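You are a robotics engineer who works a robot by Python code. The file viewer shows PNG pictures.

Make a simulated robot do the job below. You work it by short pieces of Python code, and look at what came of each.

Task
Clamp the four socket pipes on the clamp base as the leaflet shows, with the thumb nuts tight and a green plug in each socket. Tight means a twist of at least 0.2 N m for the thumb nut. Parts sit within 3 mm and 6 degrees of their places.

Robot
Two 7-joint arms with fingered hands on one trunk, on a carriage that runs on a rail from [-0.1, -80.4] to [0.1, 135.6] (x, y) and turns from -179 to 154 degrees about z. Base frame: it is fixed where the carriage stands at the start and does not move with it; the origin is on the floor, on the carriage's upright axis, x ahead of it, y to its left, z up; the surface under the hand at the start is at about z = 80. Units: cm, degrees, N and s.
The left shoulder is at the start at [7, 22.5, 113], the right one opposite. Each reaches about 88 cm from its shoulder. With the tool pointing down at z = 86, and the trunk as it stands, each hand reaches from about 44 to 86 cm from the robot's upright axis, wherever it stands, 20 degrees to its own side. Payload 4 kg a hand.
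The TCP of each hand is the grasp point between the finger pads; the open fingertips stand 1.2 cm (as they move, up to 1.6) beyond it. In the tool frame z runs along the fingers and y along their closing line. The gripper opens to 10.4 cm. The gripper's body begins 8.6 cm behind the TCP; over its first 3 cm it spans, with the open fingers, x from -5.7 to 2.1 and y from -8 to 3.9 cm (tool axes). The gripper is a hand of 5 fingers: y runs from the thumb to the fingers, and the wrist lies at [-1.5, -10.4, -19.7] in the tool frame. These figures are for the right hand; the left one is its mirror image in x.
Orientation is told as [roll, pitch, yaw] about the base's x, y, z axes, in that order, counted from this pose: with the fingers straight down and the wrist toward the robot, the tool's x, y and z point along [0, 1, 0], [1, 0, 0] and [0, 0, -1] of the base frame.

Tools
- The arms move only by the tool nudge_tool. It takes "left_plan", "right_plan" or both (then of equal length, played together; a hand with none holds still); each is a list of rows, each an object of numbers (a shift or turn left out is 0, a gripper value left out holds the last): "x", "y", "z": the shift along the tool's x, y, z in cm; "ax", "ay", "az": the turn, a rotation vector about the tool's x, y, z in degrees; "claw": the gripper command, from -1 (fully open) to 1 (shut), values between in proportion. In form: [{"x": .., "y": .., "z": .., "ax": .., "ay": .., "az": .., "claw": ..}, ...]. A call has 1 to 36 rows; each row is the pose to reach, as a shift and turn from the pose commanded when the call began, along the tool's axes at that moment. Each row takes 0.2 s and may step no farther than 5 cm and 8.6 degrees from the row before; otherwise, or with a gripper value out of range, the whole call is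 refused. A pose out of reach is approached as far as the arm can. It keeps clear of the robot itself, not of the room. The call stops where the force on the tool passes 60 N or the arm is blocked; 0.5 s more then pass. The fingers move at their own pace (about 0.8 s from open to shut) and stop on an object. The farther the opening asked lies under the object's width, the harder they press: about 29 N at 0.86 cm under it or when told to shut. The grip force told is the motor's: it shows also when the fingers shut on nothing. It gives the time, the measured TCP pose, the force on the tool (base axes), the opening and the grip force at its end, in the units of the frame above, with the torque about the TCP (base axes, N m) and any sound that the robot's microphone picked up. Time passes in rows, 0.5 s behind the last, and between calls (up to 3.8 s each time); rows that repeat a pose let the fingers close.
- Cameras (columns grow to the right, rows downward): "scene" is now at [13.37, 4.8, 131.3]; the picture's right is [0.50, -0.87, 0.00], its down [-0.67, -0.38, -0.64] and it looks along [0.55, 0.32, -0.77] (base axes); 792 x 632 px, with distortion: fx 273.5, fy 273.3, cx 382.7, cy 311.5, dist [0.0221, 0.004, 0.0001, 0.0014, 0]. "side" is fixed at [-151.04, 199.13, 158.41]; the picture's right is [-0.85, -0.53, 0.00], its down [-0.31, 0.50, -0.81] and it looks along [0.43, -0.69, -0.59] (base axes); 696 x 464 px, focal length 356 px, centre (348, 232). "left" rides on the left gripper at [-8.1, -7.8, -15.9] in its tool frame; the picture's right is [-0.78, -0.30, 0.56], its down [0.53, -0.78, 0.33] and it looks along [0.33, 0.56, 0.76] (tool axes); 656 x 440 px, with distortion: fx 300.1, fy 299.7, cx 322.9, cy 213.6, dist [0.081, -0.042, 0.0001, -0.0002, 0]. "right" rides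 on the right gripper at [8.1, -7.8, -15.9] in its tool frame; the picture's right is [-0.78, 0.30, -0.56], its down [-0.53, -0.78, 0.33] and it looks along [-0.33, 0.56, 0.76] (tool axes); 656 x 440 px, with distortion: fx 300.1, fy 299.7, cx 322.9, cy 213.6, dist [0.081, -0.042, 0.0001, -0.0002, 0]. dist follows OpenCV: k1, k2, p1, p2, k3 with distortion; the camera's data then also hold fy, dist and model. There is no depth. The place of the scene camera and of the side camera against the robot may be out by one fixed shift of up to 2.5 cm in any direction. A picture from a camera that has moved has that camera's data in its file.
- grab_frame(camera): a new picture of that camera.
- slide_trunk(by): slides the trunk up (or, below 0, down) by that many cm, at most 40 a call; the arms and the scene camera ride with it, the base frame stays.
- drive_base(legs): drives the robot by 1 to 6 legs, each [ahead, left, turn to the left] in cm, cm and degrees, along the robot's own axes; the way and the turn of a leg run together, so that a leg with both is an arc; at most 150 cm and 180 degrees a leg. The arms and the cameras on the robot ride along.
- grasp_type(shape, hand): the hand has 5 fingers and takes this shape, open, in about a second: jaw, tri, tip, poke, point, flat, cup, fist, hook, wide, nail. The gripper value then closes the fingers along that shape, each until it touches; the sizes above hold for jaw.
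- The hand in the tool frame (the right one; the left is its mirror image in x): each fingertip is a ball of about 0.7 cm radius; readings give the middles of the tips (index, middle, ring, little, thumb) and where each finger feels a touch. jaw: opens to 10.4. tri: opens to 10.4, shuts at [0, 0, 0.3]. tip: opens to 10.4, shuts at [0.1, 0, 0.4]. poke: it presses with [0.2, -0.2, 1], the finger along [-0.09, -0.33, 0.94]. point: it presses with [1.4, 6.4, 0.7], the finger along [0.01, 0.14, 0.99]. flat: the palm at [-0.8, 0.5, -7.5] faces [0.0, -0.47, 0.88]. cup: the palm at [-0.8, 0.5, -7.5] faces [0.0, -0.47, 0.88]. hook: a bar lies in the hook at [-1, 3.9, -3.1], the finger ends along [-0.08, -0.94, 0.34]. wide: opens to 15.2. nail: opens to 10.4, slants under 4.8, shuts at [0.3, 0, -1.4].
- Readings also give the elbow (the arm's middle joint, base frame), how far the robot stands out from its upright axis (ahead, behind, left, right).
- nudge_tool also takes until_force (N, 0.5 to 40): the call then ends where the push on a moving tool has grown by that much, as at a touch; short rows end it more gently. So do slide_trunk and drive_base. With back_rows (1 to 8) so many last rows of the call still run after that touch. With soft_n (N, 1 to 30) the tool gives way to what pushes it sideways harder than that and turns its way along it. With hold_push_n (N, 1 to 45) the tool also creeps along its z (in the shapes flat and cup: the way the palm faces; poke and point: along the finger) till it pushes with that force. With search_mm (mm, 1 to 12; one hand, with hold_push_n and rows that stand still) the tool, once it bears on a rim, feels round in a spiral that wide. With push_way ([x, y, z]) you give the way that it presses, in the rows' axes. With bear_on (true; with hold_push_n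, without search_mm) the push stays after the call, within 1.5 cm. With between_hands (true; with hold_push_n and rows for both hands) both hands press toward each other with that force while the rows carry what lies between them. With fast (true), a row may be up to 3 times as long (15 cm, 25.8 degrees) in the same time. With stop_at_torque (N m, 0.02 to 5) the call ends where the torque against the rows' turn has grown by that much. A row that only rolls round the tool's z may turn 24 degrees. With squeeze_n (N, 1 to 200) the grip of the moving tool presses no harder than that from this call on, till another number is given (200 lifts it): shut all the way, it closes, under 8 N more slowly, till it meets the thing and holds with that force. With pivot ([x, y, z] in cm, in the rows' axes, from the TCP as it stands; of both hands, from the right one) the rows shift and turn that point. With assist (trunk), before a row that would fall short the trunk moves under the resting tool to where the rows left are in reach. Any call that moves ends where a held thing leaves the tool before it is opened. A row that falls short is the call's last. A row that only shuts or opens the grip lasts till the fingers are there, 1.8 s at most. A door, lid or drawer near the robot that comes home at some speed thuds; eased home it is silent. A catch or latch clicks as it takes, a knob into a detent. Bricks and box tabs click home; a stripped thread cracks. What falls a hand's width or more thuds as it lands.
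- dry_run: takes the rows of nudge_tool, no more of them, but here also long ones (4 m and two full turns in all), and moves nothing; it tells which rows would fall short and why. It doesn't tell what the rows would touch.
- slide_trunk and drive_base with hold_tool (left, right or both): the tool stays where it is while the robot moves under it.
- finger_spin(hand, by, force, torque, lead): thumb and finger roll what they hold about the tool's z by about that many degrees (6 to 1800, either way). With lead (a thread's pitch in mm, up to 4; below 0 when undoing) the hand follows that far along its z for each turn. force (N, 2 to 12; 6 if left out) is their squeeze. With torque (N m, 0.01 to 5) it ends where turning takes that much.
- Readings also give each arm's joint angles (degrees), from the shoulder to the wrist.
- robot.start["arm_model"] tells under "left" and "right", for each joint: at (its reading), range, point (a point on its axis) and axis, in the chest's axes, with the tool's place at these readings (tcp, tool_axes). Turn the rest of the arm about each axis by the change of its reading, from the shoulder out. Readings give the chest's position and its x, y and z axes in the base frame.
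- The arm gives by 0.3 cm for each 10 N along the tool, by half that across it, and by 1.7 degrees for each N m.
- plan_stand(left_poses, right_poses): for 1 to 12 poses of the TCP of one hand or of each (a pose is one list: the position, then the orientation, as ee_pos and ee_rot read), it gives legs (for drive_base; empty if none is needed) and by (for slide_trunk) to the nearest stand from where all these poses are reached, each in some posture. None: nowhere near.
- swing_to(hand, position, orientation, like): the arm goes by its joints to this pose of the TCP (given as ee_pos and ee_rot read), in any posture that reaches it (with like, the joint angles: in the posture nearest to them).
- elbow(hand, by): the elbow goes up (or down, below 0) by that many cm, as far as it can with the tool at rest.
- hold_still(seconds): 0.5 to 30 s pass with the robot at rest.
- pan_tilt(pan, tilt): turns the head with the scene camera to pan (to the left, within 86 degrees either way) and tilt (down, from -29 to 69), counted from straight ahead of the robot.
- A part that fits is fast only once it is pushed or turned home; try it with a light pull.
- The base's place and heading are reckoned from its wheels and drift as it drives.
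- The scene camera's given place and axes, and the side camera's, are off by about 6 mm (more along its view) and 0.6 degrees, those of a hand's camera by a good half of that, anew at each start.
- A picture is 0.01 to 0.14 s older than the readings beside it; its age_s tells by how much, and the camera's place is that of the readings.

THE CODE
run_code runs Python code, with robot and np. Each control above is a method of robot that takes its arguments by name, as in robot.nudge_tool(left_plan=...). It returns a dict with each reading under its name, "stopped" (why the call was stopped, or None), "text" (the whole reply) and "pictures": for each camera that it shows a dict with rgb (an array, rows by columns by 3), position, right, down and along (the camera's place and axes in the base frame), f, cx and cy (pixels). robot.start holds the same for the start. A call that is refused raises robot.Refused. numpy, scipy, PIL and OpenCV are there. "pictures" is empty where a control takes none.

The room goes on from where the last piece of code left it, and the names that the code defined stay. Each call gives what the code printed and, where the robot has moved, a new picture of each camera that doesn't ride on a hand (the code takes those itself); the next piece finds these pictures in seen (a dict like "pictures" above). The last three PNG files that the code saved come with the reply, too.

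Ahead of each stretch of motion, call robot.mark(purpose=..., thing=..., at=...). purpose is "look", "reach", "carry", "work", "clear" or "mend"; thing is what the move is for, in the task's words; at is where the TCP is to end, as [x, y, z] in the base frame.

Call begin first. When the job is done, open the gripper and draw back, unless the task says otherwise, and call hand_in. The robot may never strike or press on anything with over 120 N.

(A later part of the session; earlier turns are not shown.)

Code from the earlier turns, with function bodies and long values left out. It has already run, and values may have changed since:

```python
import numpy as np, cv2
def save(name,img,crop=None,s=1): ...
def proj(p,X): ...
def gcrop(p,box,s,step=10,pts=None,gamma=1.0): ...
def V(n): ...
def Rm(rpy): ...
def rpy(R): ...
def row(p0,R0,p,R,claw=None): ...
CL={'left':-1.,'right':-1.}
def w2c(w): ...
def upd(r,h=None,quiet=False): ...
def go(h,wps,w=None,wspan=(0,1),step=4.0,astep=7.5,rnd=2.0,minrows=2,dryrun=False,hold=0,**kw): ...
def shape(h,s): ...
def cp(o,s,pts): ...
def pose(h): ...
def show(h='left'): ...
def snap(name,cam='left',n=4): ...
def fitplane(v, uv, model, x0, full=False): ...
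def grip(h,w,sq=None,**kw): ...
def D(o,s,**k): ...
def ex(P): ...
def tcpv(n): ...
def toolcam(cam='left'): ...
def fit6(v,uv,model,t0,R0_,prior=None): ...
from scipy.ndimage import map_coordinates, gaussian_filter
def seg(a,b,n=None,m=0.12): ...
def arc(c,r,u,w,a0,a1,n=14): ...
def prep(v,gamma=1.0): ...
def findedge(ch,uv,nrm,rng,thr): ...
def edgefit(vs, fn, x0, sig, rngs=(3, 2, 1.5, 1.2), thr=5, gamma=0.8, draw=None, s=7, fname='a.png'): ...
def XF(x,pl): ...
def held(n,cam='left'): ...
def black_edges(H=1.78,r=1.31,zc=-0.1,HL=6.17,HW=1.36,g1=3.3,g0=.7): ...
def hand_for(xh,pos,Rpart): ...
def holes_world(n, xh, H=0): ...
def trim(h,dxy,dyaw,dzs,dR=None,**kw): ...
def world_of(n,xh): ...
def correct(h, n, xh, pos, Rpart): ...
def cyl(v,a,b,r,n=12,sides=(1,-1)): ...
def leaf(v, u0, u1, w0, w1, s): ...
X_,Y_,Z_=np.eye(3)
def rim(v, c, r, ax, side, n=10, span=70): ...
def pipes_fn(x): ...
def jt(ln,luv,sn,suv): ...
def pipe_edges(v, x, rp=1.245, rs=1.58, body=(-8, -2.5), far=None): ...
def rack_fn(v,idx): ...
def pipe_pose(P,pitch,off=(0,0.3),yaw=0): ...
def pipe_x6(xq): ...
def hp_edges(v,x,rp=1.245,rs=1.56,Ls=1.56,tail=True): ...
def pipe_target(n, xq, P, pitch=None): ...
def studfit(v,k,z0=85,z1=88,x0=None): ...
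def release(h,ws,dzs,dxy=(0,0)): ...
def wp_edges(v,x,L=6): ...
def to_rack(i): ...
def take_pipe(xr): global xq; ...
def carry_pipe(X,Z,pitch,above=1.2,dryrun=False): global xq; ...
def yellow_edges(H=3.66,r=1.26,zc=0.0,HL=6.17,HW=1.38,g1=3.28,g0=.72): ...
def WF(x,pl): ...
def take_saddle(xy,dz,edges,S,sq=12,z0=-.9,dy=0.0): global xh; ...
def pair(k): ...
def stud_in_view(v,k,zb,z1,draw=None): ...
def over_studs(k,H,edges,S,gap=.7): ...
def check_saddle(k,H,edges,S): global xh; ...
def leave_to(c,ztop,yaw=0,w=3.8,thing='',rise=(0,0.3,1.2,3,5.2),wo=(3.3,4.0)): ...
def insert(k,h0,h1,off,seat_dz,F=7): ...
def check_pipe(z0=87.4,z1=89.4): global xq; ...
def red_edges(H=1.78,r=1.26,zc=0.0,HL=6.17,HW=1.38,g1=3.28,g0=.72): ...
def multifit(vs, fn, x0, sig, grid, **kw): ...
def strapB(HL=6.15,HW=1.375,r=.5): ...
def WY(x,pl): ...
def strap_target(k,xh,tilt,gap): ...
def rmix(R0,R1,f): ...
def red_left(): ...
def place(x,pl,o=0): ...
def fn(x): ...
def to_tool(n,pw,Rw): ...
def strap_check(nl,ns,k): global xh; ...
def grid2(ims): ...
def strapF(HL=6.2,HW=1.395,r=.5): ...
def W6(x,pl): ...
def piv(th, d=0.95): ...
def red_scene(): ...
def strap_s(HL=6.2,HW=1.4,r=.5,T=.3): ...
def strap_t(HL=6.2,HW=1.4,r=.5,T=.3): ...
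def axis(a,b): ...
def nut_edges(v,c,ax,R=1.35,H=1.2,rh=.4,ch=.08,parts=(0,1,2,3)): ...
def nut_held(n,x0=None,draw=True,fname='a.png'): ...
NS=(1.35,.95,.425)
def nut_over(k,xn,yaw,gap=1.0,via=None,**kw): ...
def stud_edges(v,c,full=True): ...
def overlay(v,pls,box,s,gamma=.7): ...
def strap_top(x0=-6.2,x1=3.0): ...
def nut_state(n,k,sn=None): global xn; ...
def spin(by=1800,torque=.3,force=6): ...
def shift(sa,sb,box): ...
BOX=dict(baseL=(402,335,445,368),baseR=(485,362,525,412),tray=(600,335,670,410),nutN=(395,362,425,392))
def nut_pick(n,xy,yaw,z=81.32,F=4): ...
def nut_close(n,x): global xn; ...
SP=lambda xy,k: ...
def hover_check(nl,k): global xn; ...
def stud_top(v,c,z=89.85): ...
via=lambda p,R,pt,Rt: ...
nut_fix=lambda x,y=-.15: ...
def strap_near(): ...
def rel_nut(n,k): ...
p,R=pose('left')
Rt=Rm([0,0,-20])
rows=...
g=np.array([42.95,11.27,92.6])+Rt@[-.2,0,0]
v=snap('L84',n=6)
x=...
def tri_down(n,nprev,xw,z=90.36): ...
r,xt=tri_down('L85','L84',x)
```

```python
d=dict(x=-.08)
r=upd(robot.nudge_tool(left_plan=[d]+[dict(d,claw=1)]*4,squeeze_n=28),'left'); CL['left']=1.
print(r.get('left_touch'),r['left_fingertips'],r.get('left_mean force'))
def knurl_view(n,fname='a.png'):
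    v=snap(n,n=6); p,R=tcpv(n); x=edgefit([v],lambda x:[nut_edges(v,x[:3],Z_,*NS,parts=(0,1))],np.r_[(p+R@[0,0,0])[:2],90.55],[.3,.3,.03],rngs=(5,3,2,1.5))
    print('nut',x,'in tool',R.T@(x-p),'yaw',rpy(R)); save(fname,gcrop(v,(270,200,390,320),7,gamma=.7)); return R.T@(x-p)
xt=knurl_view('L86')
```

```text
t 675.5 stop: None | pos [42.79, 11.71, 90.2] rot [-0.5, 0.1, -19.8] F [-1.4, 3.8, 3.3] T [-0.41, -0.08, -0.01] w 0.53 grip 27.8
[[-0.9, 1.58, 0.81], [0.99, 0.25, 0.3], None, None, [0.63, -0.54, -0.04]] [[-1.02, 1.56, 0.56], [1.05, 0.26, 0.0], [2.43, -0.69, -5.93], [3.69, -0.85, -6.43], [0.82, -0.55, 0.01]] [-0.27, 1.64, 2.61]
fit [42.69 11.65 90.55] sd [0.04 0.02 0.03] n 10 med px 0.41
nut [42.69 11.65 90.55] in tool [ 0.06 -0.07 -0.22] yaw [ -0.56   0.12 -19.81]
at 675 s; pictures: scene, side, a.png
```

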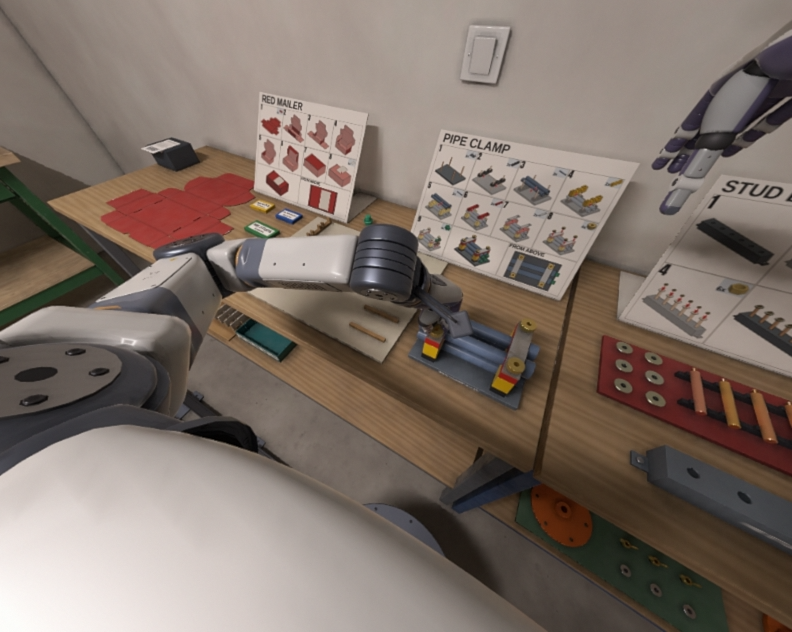

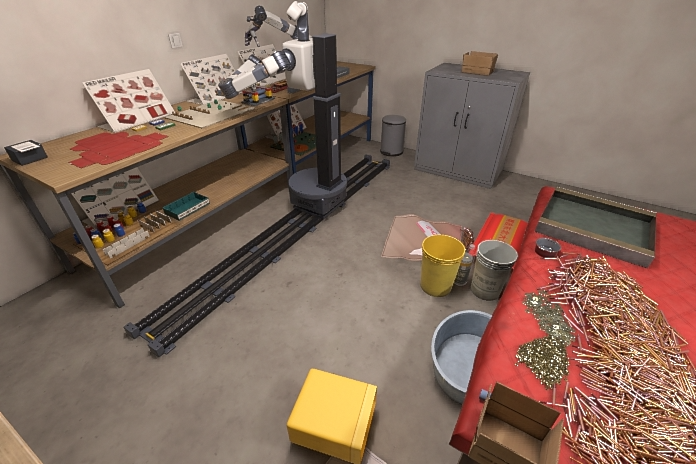

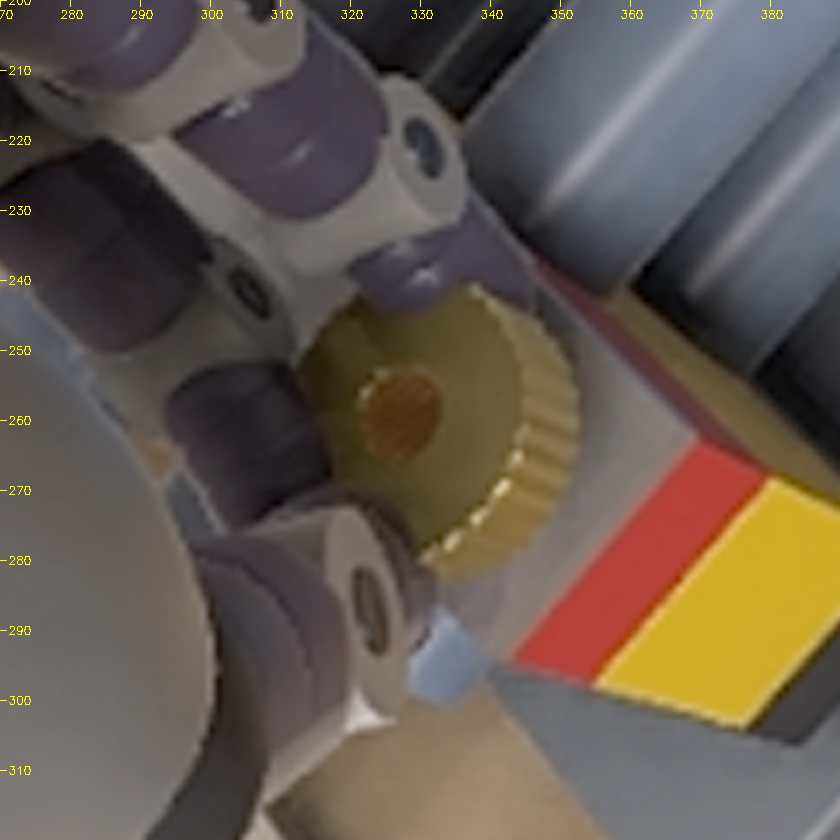

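```python
s=snap('S86','scene',8)
BOX['baseL']=(402,345,440,368)
for k,b in BOX.items():
    if k!='nutN': print(k,shift('S84','S86',b),shift('S52','S84',b))
u=proj(s,[43,11.3,89])[0].astype(int)
save('b.png',np.hstack([gcrop(V(n),(u[0]-35,u[1]-40,u[0]+35,u[1]+35),10,gamma=.7) for n in('S84','S86')]))
save('a.png',np.hstack([gcrop(V(n),(270,190,420,330),5,gamma=.6) for n in('L85','L86')]))
print(r['text'][:900])
```

```text
baseL [1.3  0.02] [-0.48  0.33]
baseR [1.07 0.09] [-0.86  0.23]
tray [0.45 0.33] [-0.62  0.43]
clock: 675.5
left_ee_pos: [42.79, 11.71, 90.2]
left_ee_rot: [-0.5, 0.1, -19.8]
left_wrist_force: [-1.4, 3.8, 3.3]
left_mean force: [-0.27, 1.64, 2.61]
left_ft_torque: [-0.41, -0.08, -0.01]
left_width: 0.53
left_grip_force: 27.8
left_shape: tri
left_fingertips: [[-1.02, 1.56, 0.56], [1.05, 0.26, 0.0], [2.43, -0.69, -5.93], [3.69, -0.85, -6.43], [0.82, -0.55, 0.01]]
left_touch: [[-0.9, 1.58, 0.81], [0.99, 0.25, 0.3], -, -, [0.63, -0.54, -0.04]]
left_joint angles: [55.6, 48.3, -61.1, 137.9, 44.3, -88.0, 57.6]
left_elbow: [27.24, 46.44, 100.74]
right_ee_pos: [57.24, -7.13, 114.98]
right_ee_rot: [-0.1, -0.1, 0.0]
right_wrist_force: [0.0, 0.1, 0.4]
right_mean force: [-0.08, -0.19, -0.21]
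right_ft_torque: [-0.02, 0.0, 0.0]
right_width: 10.34
right_grip_force: 0.0
right_shape: jaw
right_fingertips: [[0.63, 5.79, 0.28], [-1.01, 5.84, 0.38], [-2.85, 5.98, -0.04], [-4.32, 5.67, -1.86], [0.04, -5.83
at 675 s; pictures: b.png, a.png
```

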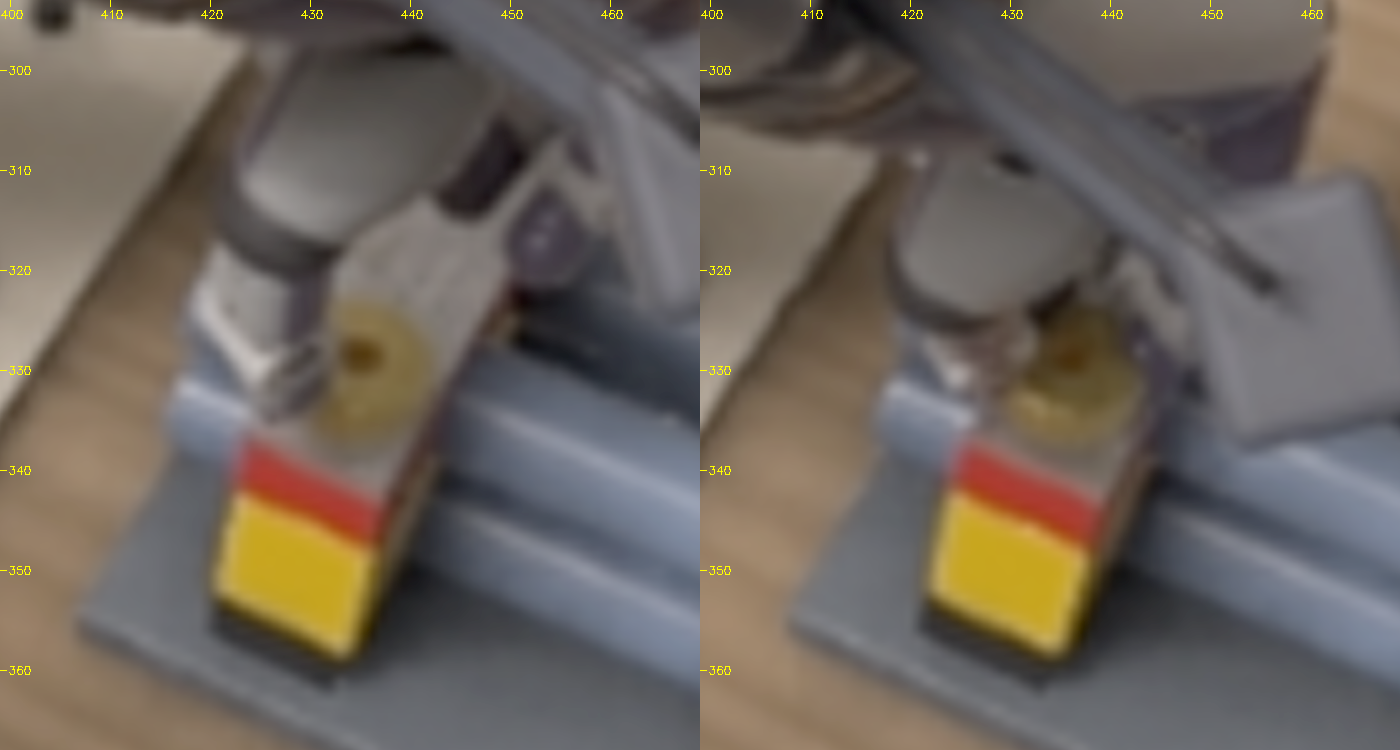

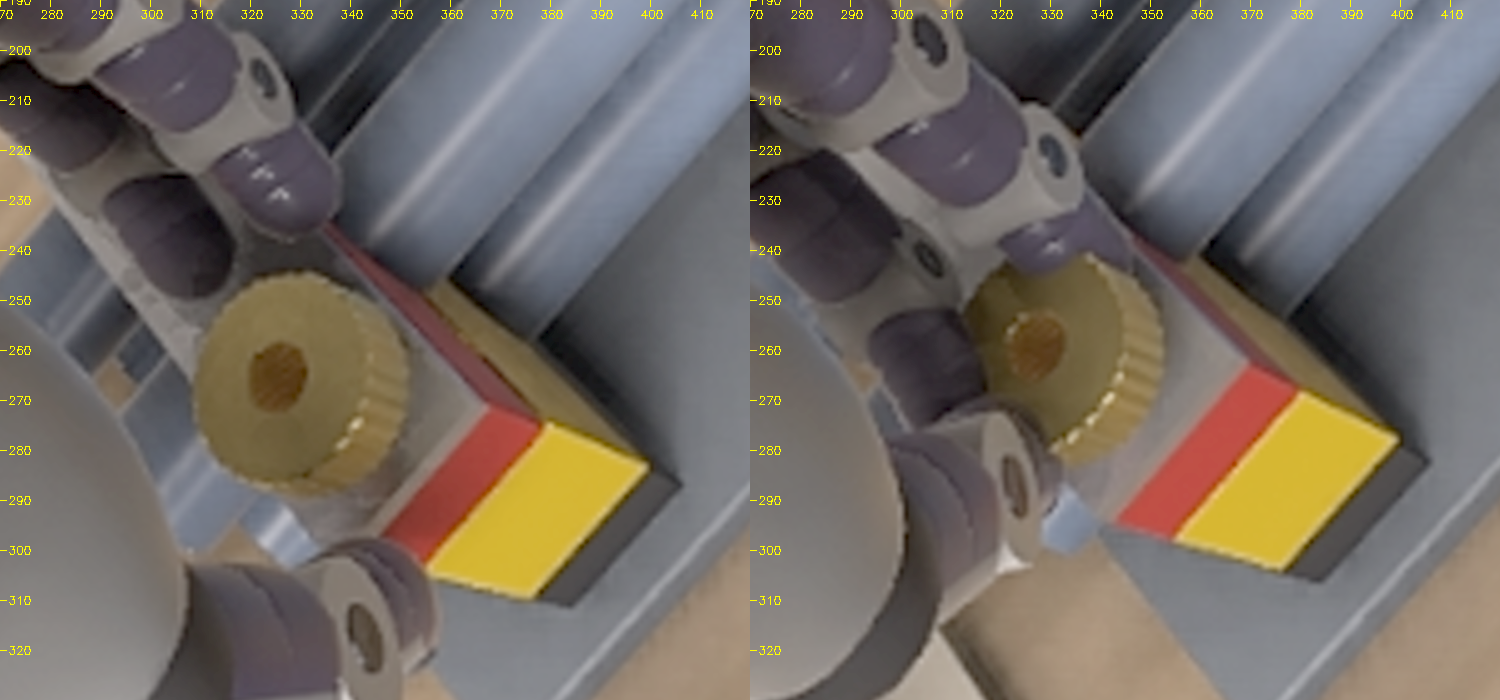

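```python
robot.mark(purpose='mend',thing='thumb nut',at=[43.0,11.2,90.3])
r=upd(robot.nudge_tool(left_plan=[dict(claw=w2c(3.8))]),'left'); CL['left']=w2c(3.8); print(r['left_fingertips'],r.get('left_touch'))
v=snap('L87',n=6); p,R=tcpv('L87')
x=edgefit([v],lambda x:[nut_edges(v,x[:3],Z_,*NS)],[43.0,11.2,90.55],[.3,.3,.03],rngs=(6,4,3,2,1.5),draw=(270,200,390,320),s=6); xt=R.T@(x-p); print(xt)
```

```text
t 677.0 stop: None | pos [42.88, 11.41, 90.14] rot [-0.2, 0.1, -20.0] F [0.4, 0.3, 1.0] T [0.0, 0.0, 0.02] w 4.03 grip 0.1
[[-0.92, 2.65, 0.39], [0.91, 2.58, 0.41], [2.51, -0.73, -5.59], [3.6, -0.77, -6.23], [-0.03, -2.75, 0.32]] None
fit [42.8  11.24 90.67] sd [0.03 0.02 0.05] n 58 med px 0.10
[-0.01  0.13 -0.4 ]
at 677 s; pictures: scene, side, a.png
```

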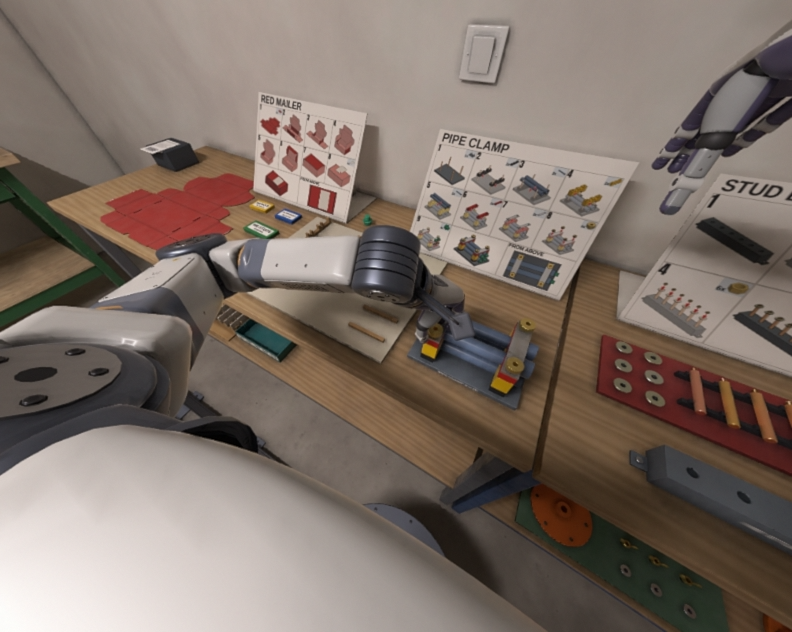

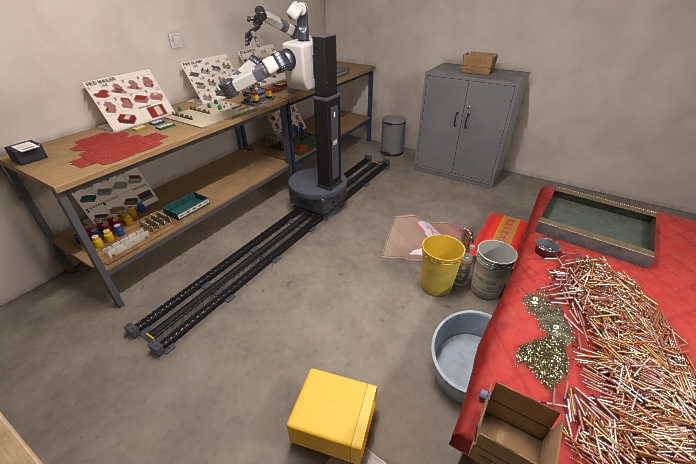

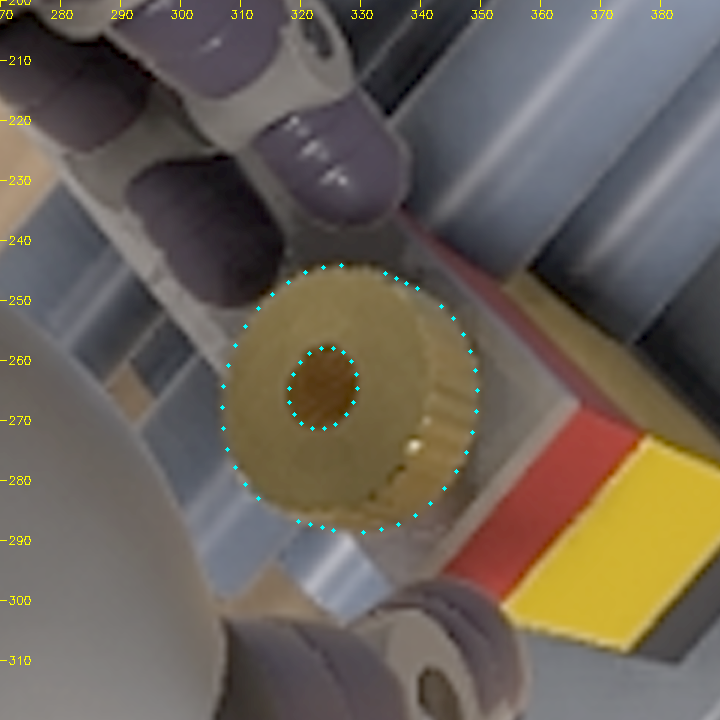

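```python
robot.mark(purpose='work',thing='thumb nut',at=[42.9,11.3,90.25])
d=dict(y=.08,z=-.08)
r=upd(robot.nudge_tool(left_plan=[dict(d,claw=1)]*5,squeeze_n=12),'left'); CL['left']=1.
print(r.get('left_touch'),r['left_fingertips'],r.get('left_mean force'))
xt=knurl_view('L88')
```

```text
t 678.5 stop: None | pos [42.92, 11.21, 90.25] rot [-0.2, 0.1, -20.0] F [-0.1, 0.0, 0.3] T [0.01, -0.02, 0.02] w 2.22 grip 8.4
[[-0.73, 1.17, 0.34], [0.7, 1.22, 0.31], None, None, [-0.03, -1.29, 0.28]] [[-0.94, 1.62, 0.44], [0.97, 1.73, 0.31], [2.51, -0.65, -5.77], [3.6, -0.88, -6.39], [0.0, -1.82, 0.3]] [0.3, -0.47, 0.21]
fit [43.01 11.21 90.56] sd [0.02 0.01 0.03] n 34 med px 0.19
nut [43.01 11.21 90.56] in tool [ 0.12  0.11 -0.21] yaw [ -0.13   0.14 -19.95]
at 678 s; pictures: scene, side, a.png
```

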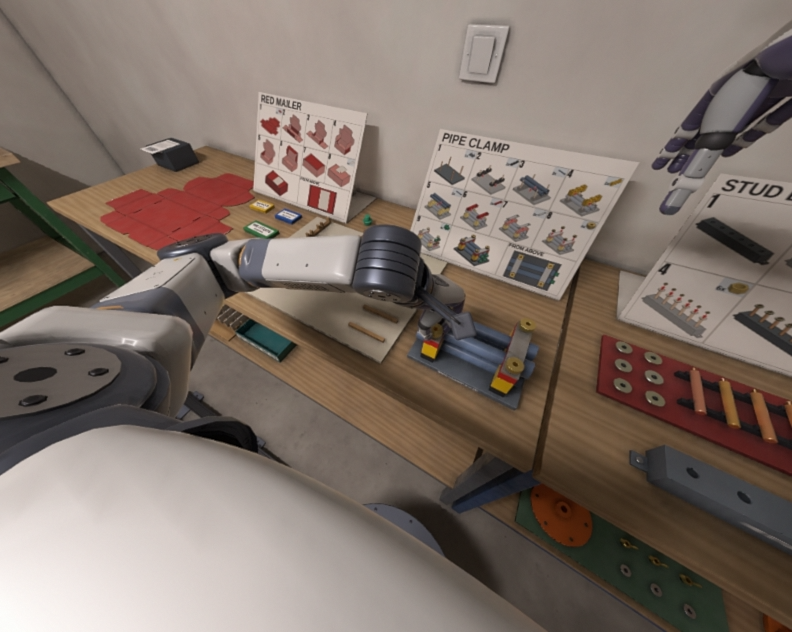

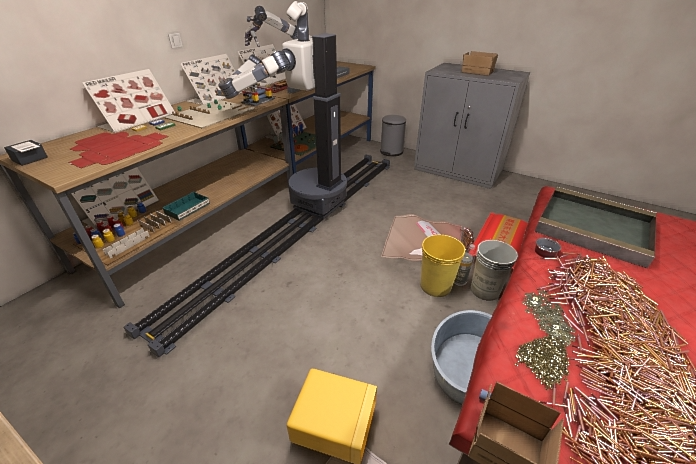

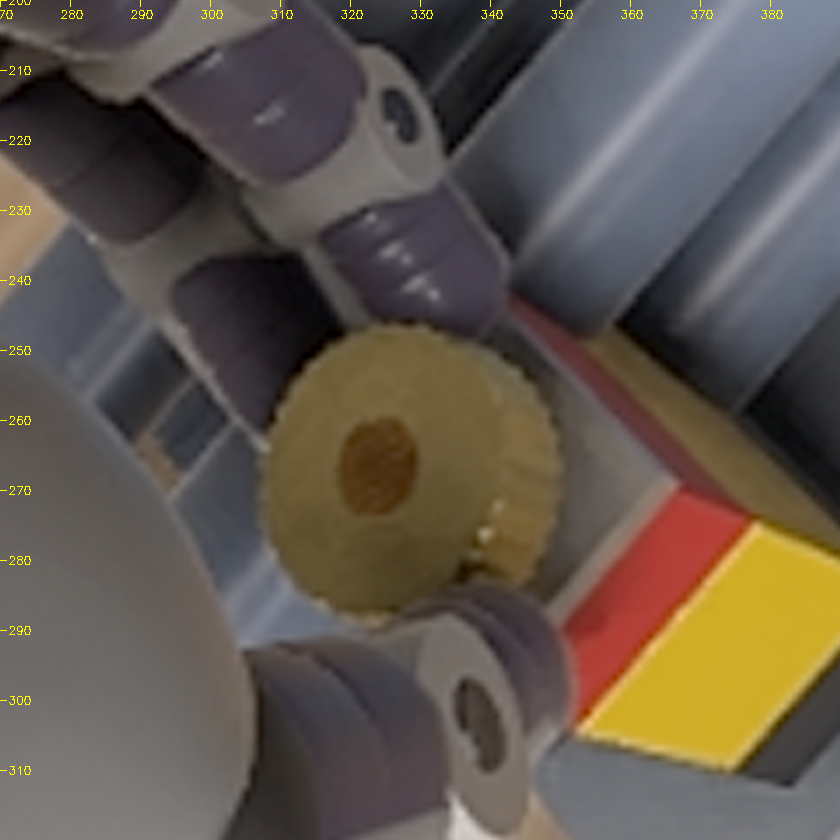

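```python
def turn(deg,step=4,T=.26,piv=(.03,.05,0),hold=1,**kw):
    n=int(round(abs(deg)/step)); rows=[dict(az=deg*(i+1)/n) for i in range(n)]; rows+=[rows[-1]]*hold
    if T: kw['stop_at_torque']=T
    r=upd(robot.nudge_tool(left_plan=rows,pivot=list(piv),**kw),'left')
    print('tips',[r['left_fingertips'][i] for i in(0,1,4)],'touch',[r['left_touch'][i] for i in (0,1,4)] if r.get('left_touch') else None,[l for l in r['text'].split('\n') if 'sound' in l or 'heard' in l]); return r
r=turn(16)
xt=knurl_view('L89')
```

```text
t 679.8 stop: None | pos [43.06, 11.41, 90.21] rot [0.0, 0.0, -36.0] F [-1.9, 1.0, 0.2] T [0.0, 0.03, 0.08] w 2.02 grip 11.9
tips [[-0.94, 1.62, 0.44], [0.9, 1.48, 0.36], [-0.21, -1.84, 0.27]] touch [[-0.6, 1.17, 0.39], [0.58, 1.15, 0.31], [-0.2, -1.3, 0.33]] []
fit [42.93 11.42 90.55] sd [0.02 0.01 0.03] n 34 med px 0.18
nut [42.93 11.42 90.55] in tool [-0.06  0.05 -0.33] yaw [ -0.07   0.04 -35.95]
at 680 s; pictures: scene, side, a.png
```

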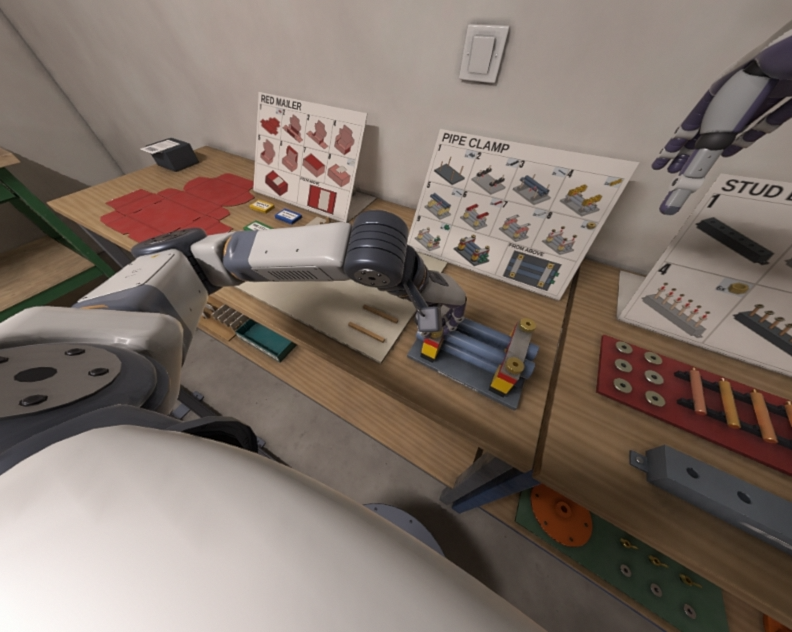

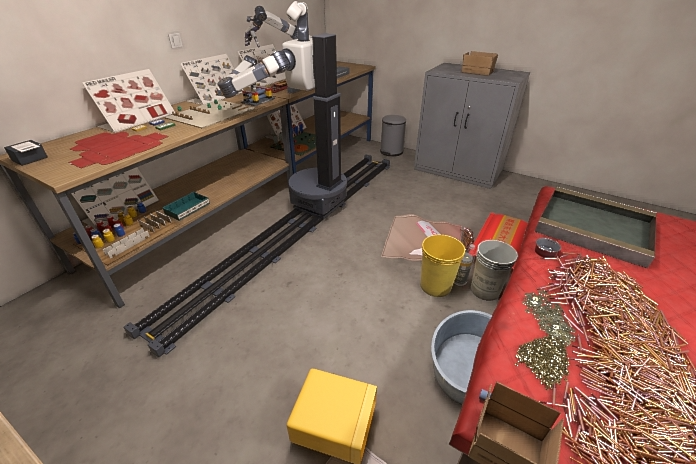

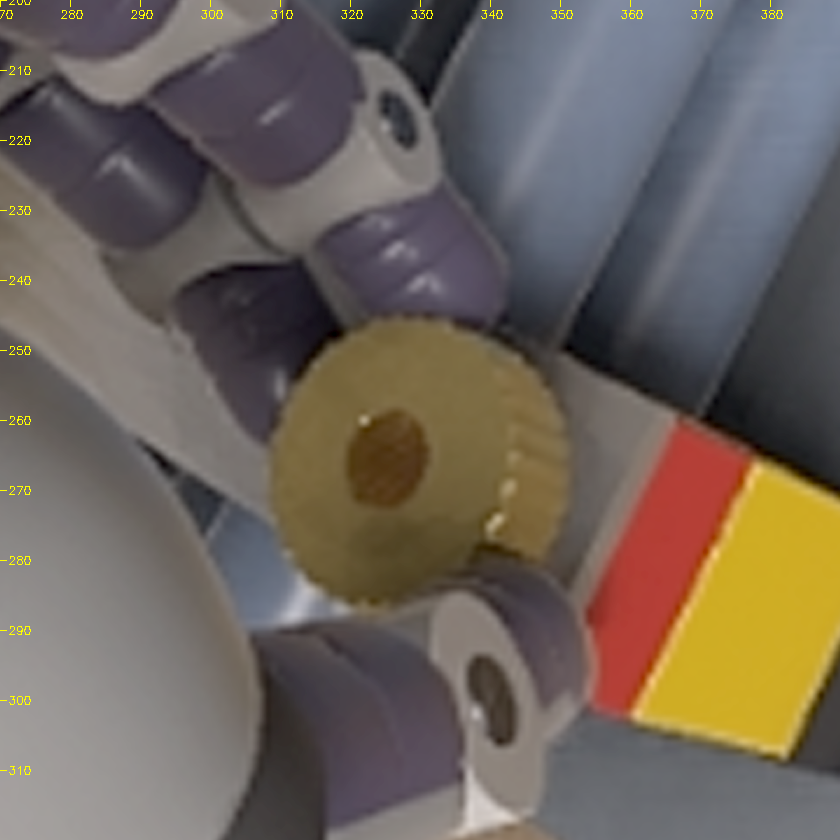

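```python
r=turn(20,T=.18)
xt=knurl_view('L90')
```

```text
t 681.2 stop: None | pos [43.17, 11.4, 90.24] rot [0.0, 0.1, -55.8] F [-0.1, -0.8, -1.0] T [-0.05, -0.02, 0.12] w 2.02 grip 11.9
tips [[-0.94, 1.62, 0.44], [0.9, 1.48, 0.36], [-0.03, -1.74, 0.3]] touch [[-0.68, 1.18, 0.39], [0.61, 1.11, 0.31], [-0.09, -1.32, 0.29]] []
fit [42.91 11.3  90.54] sd [0.02 0.01 0.03] n 34 med px 0.14
nut [42.91 11.3  90.54] in tool [-0.1   0.09 -0.27] yaw [  0.07   0.22 -55.96]
at 681 s; pictures: scene, side, a.png
```

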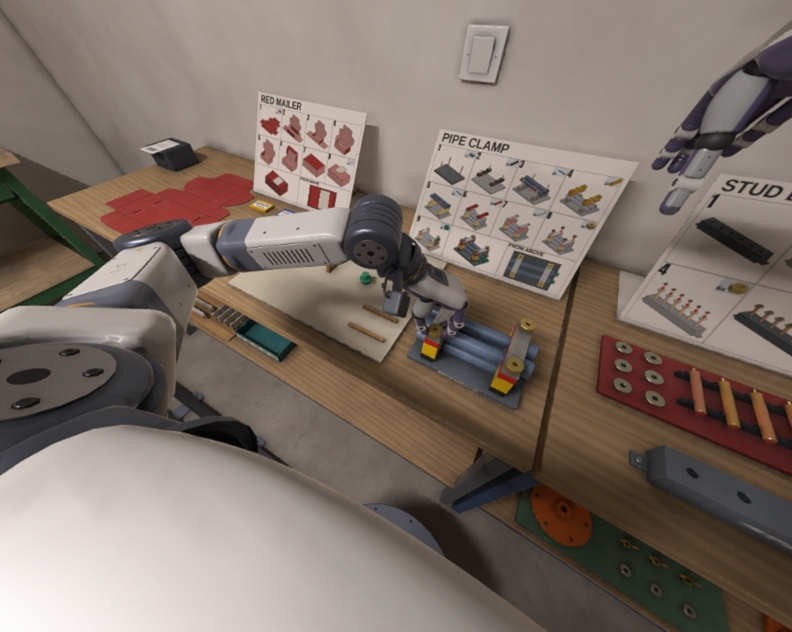

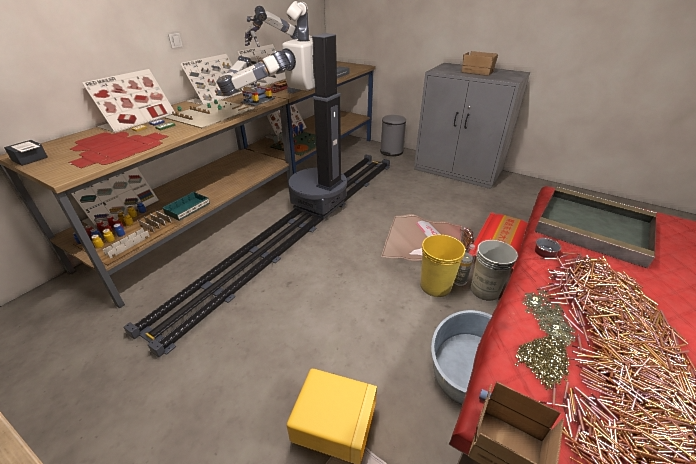

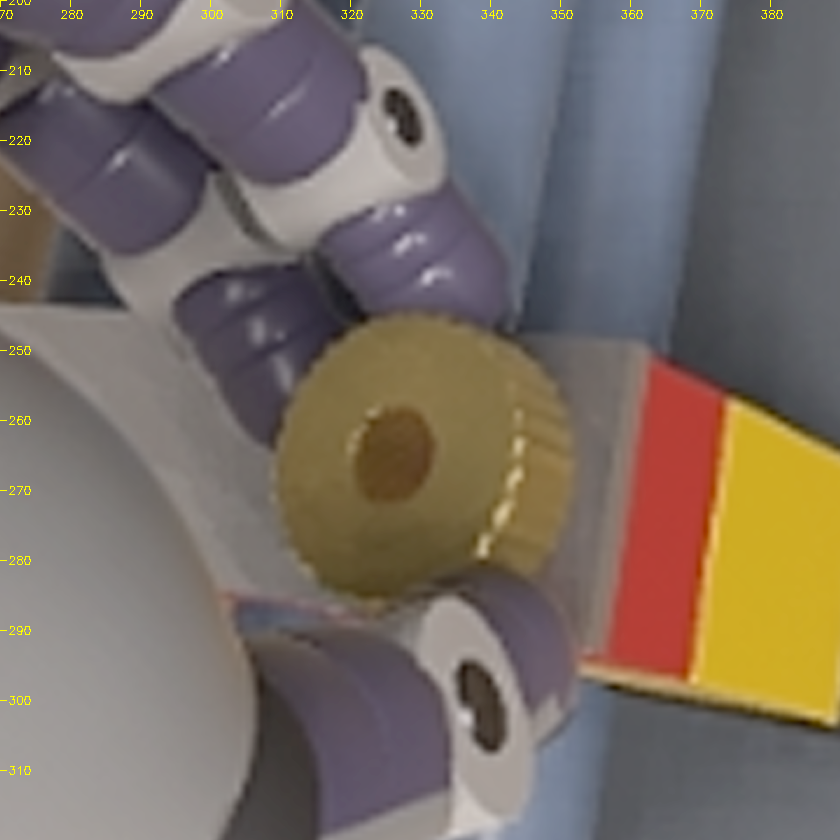

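```python
r=turn(30,step=5,T=.15,piv=(-.05,.07,0))
xt=knurl_view('L91')
Ts=[robot.dry_run(left_plan=[{}]).get('left_ft_torque') for i in range(3)]; print(Ts)
g_=robot.grab_frame(camera='left'); print([k for k in g_ if k!='pictures'])
```

```text
t 682.8 stop: None | pos [43.24, 11.32, 90.26] rot [-0.1, 0.0, -85.9] F [4.0, -0.4, 0.6] T [0.0, -0.02, 0.14] w 1.96 grip 12.0
tips [[-0.94, 1.62, 0.44], [0.88, 1.39, 0.31], [0.26, -1.67, 0.2]] touch [[-0.78, 1.31, 0.43], [0.49, 1.02, 0.33], [0.21, -1.27, 0.22]] []
fit [42.98 11.34 90.56] sd [0.02 0.02 0.03] n 34 med px 0.14
nut [42.98 11.34 90.56] in tool [-0.29  0.06 -0.25] yaw [ -0.04   0.08 -85.88]
[None, None, None]
['stopped', 'text', 'taken']
at 683 s; pictures: scene, side, a.png
```

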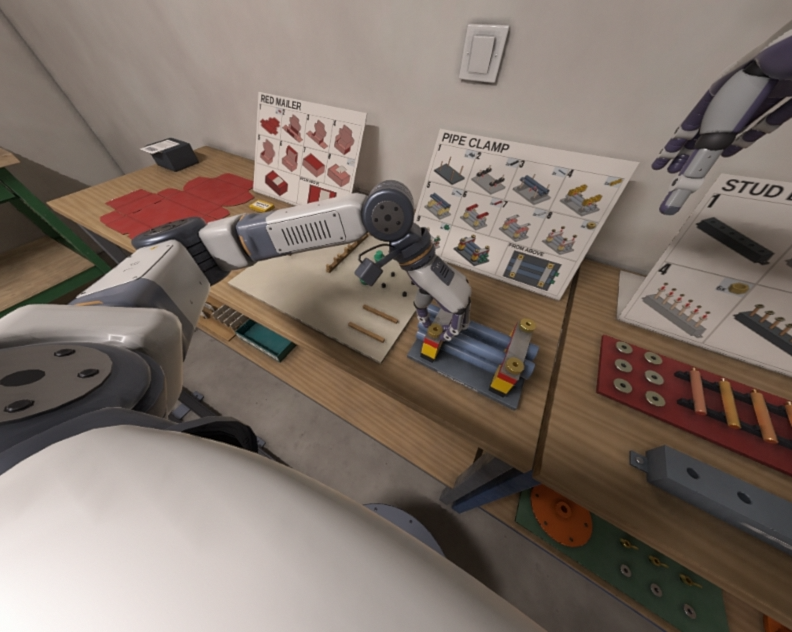

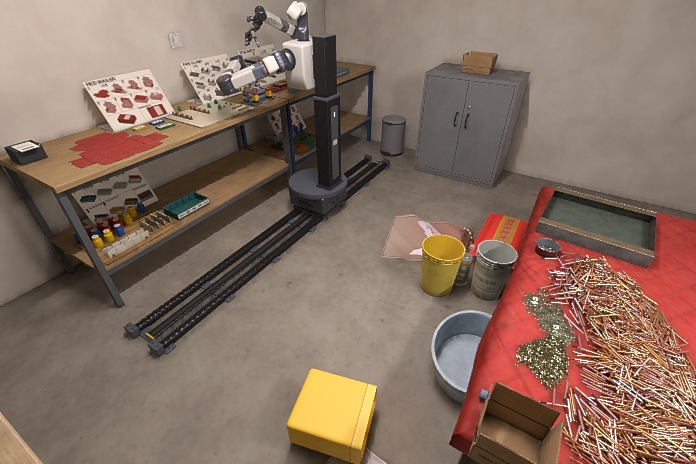

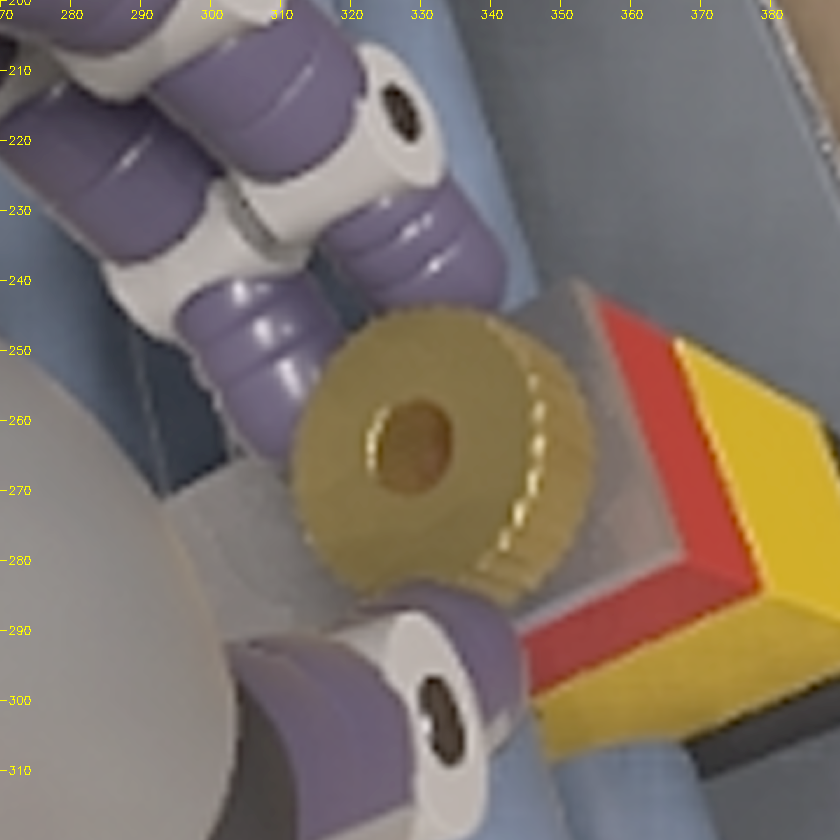

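```python
def teeth(n,a0=-70,a1=75,rr=1.33,dz=(.25,.4,.55,.7),show_=None):
    t=held(n); x=edgefit([t],lambda x:[nut_edges(t,x[:3],-Z_,*NS,parts=(0,1))],[-.15,.06,-.27],[.3,.3,.02],rngs=(5,3,2,1.5))
    # angle about tool z, counted from the tool's -x axis
    A=np.radians(np.arange(a0,a1,.5)); G=t['rgb'].astype(float).sum(2); rows=[]
    for z in np.arange(-.1,1.0,.025):
        P=np.c_[x[0]-rr*np.cos(A),x[1]-rr*np.sin(A),np.full(len(A),x[2]+max(z,0))]
        if z<0: P[:,:2]+= -z*np.c_[np.cos(A),np.sin(A)]*1.0
        U=proj(t,P); rows.append(map_coordinates(G,[U[:,1],U[:,0]],order=3))
    return np.array(rows),np.degrees(A)
def teeth_img(names):
    ims=[]
    for n in names:
        M,A=teeth(n); from scipy.ndimage import gaussian_filter1d as gf
        Mh=M-gf(M,12,axis=1); im=np.clip(128+Mh*2.5,0,255).astype(np.uint8); im=cv2.cvtColor(cv2.resize(im,None,fx=4,fy=3,interpolation=cv2.INTER_CUBIC),cv2.COLOR_GRAY2RGB)
        cv2.putText(im,n,(3,14),0,.5,(255,255,0),1); ims.append(im)
        prof=Mh[12:36].mean(0); m=(A>-25)&(A<50); Ns=np.arange(24,61)
        F=[(prof[m]*np.exp(-1j*np.radians(A[m])*N)).sum() for N in Ns]; i=np.argmax(np.abs(F)); print(n,'teeth',Ns[i],round(abs(F[i])))
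    save('a.png',np.vstack(ims))
teeth_img(['L85','L87','L88','L89','L90','L91','L82','L83'])
```

```text
fit [-0.04  0.1  -0.27] sd [0.01 0.01 0.02] n 33 med px 0.16
L85 teeth 28 648
fit [ 0.06  0.21 -0.27] sd [0.02 0.02 0.02] n 34 med px 0.23
L87 teeth 28 545
fit [ 0.09  0.07 -0.27] sd [0.01 0.01 0.02] n 34 med px 0.19
L88 teeth 27 434
fit [-0.02  0.08 -0.27] sd [0.01 0.01 0.02] n 34 med px 0.21
L89 teeth 28 473
fit [-0.1   0.09 -0.27] sd [0.01 0.01 0.02] n 34 med px 0.15
L90 teeth 31 641
fit [-0.3   0.05 -0.27] sd [0.01 0.01 0.02] n 34 med px 0.15
L91 teeth 27 166
fit [-0.29 -0.05 -0.27] sd [0.01 0.01 0.02] n 34 med px 0.12
L82 teeth 29 298
fit [-0.27  0.13 -0.27] sd [0.01 0.01 0.02] n 34 med px 0.15
L83 teeth 32 370
at 683 s; pictures: a.png
```

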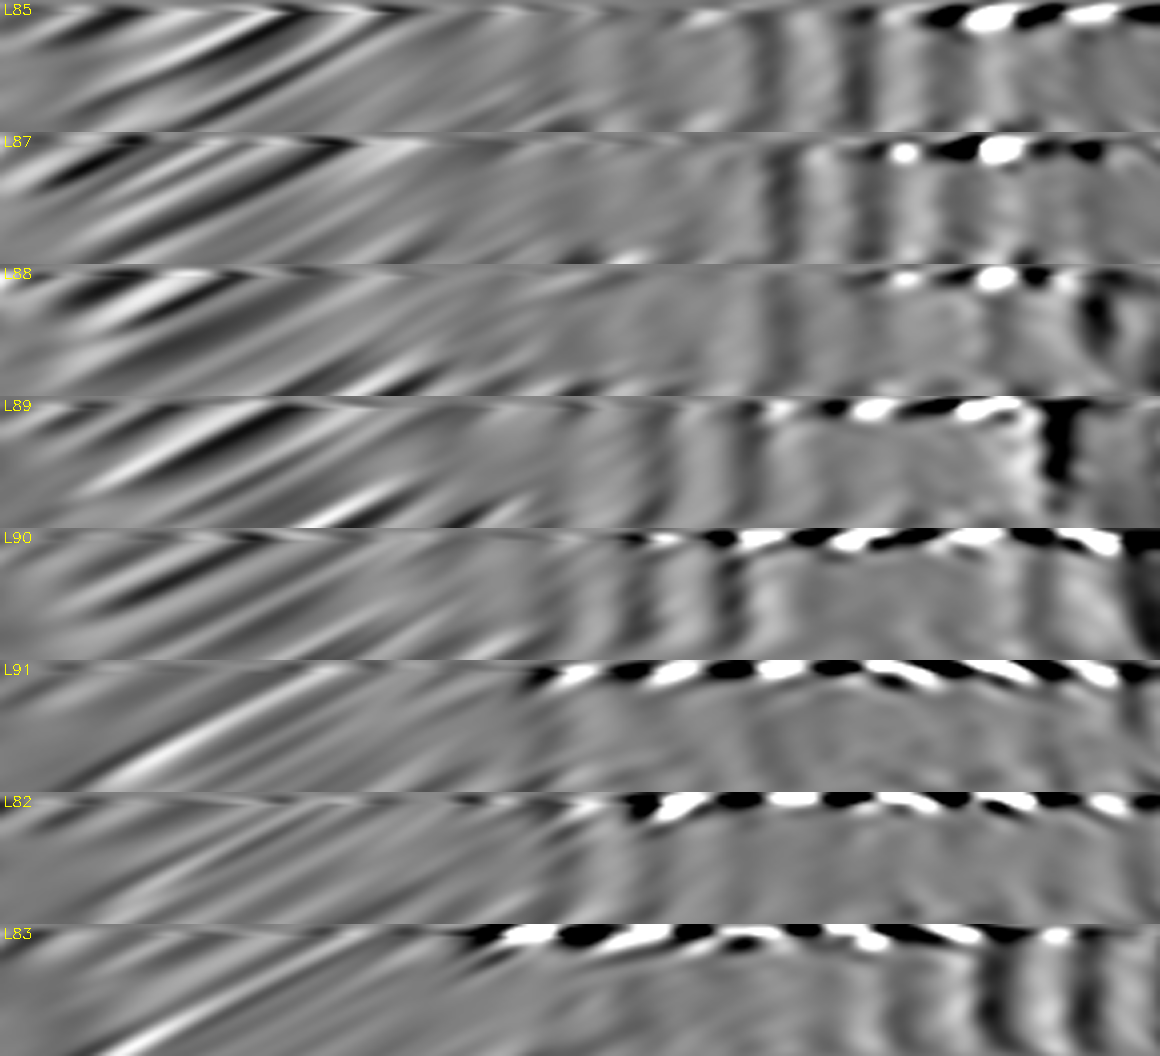

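```python
r=turn(5,step=2.5,T=None,piv=(-.29,.05,0))
xt=knurl_view('L92',fname='b.png'); teeth_img(['L90','L91','L92'])
```

```text
t 683.5 stop: None | pos [43.34, 11.27, 90.25] rot [-0.2, -0.3, -90.8] F [4.2, -0.1, 1.1] T [0.05, -0.02, 0.12] w 1.79 grip 12.2
tips [[-0.94, 1.62, 0.44], [0.95, 1.3, 0.31], [0.2, -1.72, 0.28]] touch [[-0.79, 1.32, 0.39], [0.55, 0.94, 0.35], [0.03, -1.2, 0.35]] []
fit [42.94 11.26 90.55] sd [0.02 0.02 0.03] n 34 med px 0.15
nut [42.94 11.26 90.55] in tool [-0.37  0.06 -0.29] yaw [ -0.17  -0.21 -90.78]
fit [-0.1   0.09 -0.27] sd [0.01 0.01 0.02] n 34 med px 0.15
L90 teeth 31 641
fit [-0.3   0.05 -0.27] sd [0.01 0.01 0.02] n 34 med px 0.15
L91 teeth 27 166
fit [-0.36  0.06 -0.27] sd [0.01 0.01 0.02] n 34 med px 0.15
L92 teeth 36 170
at 684 s; pictures: scene, side, b.png, a.png
```

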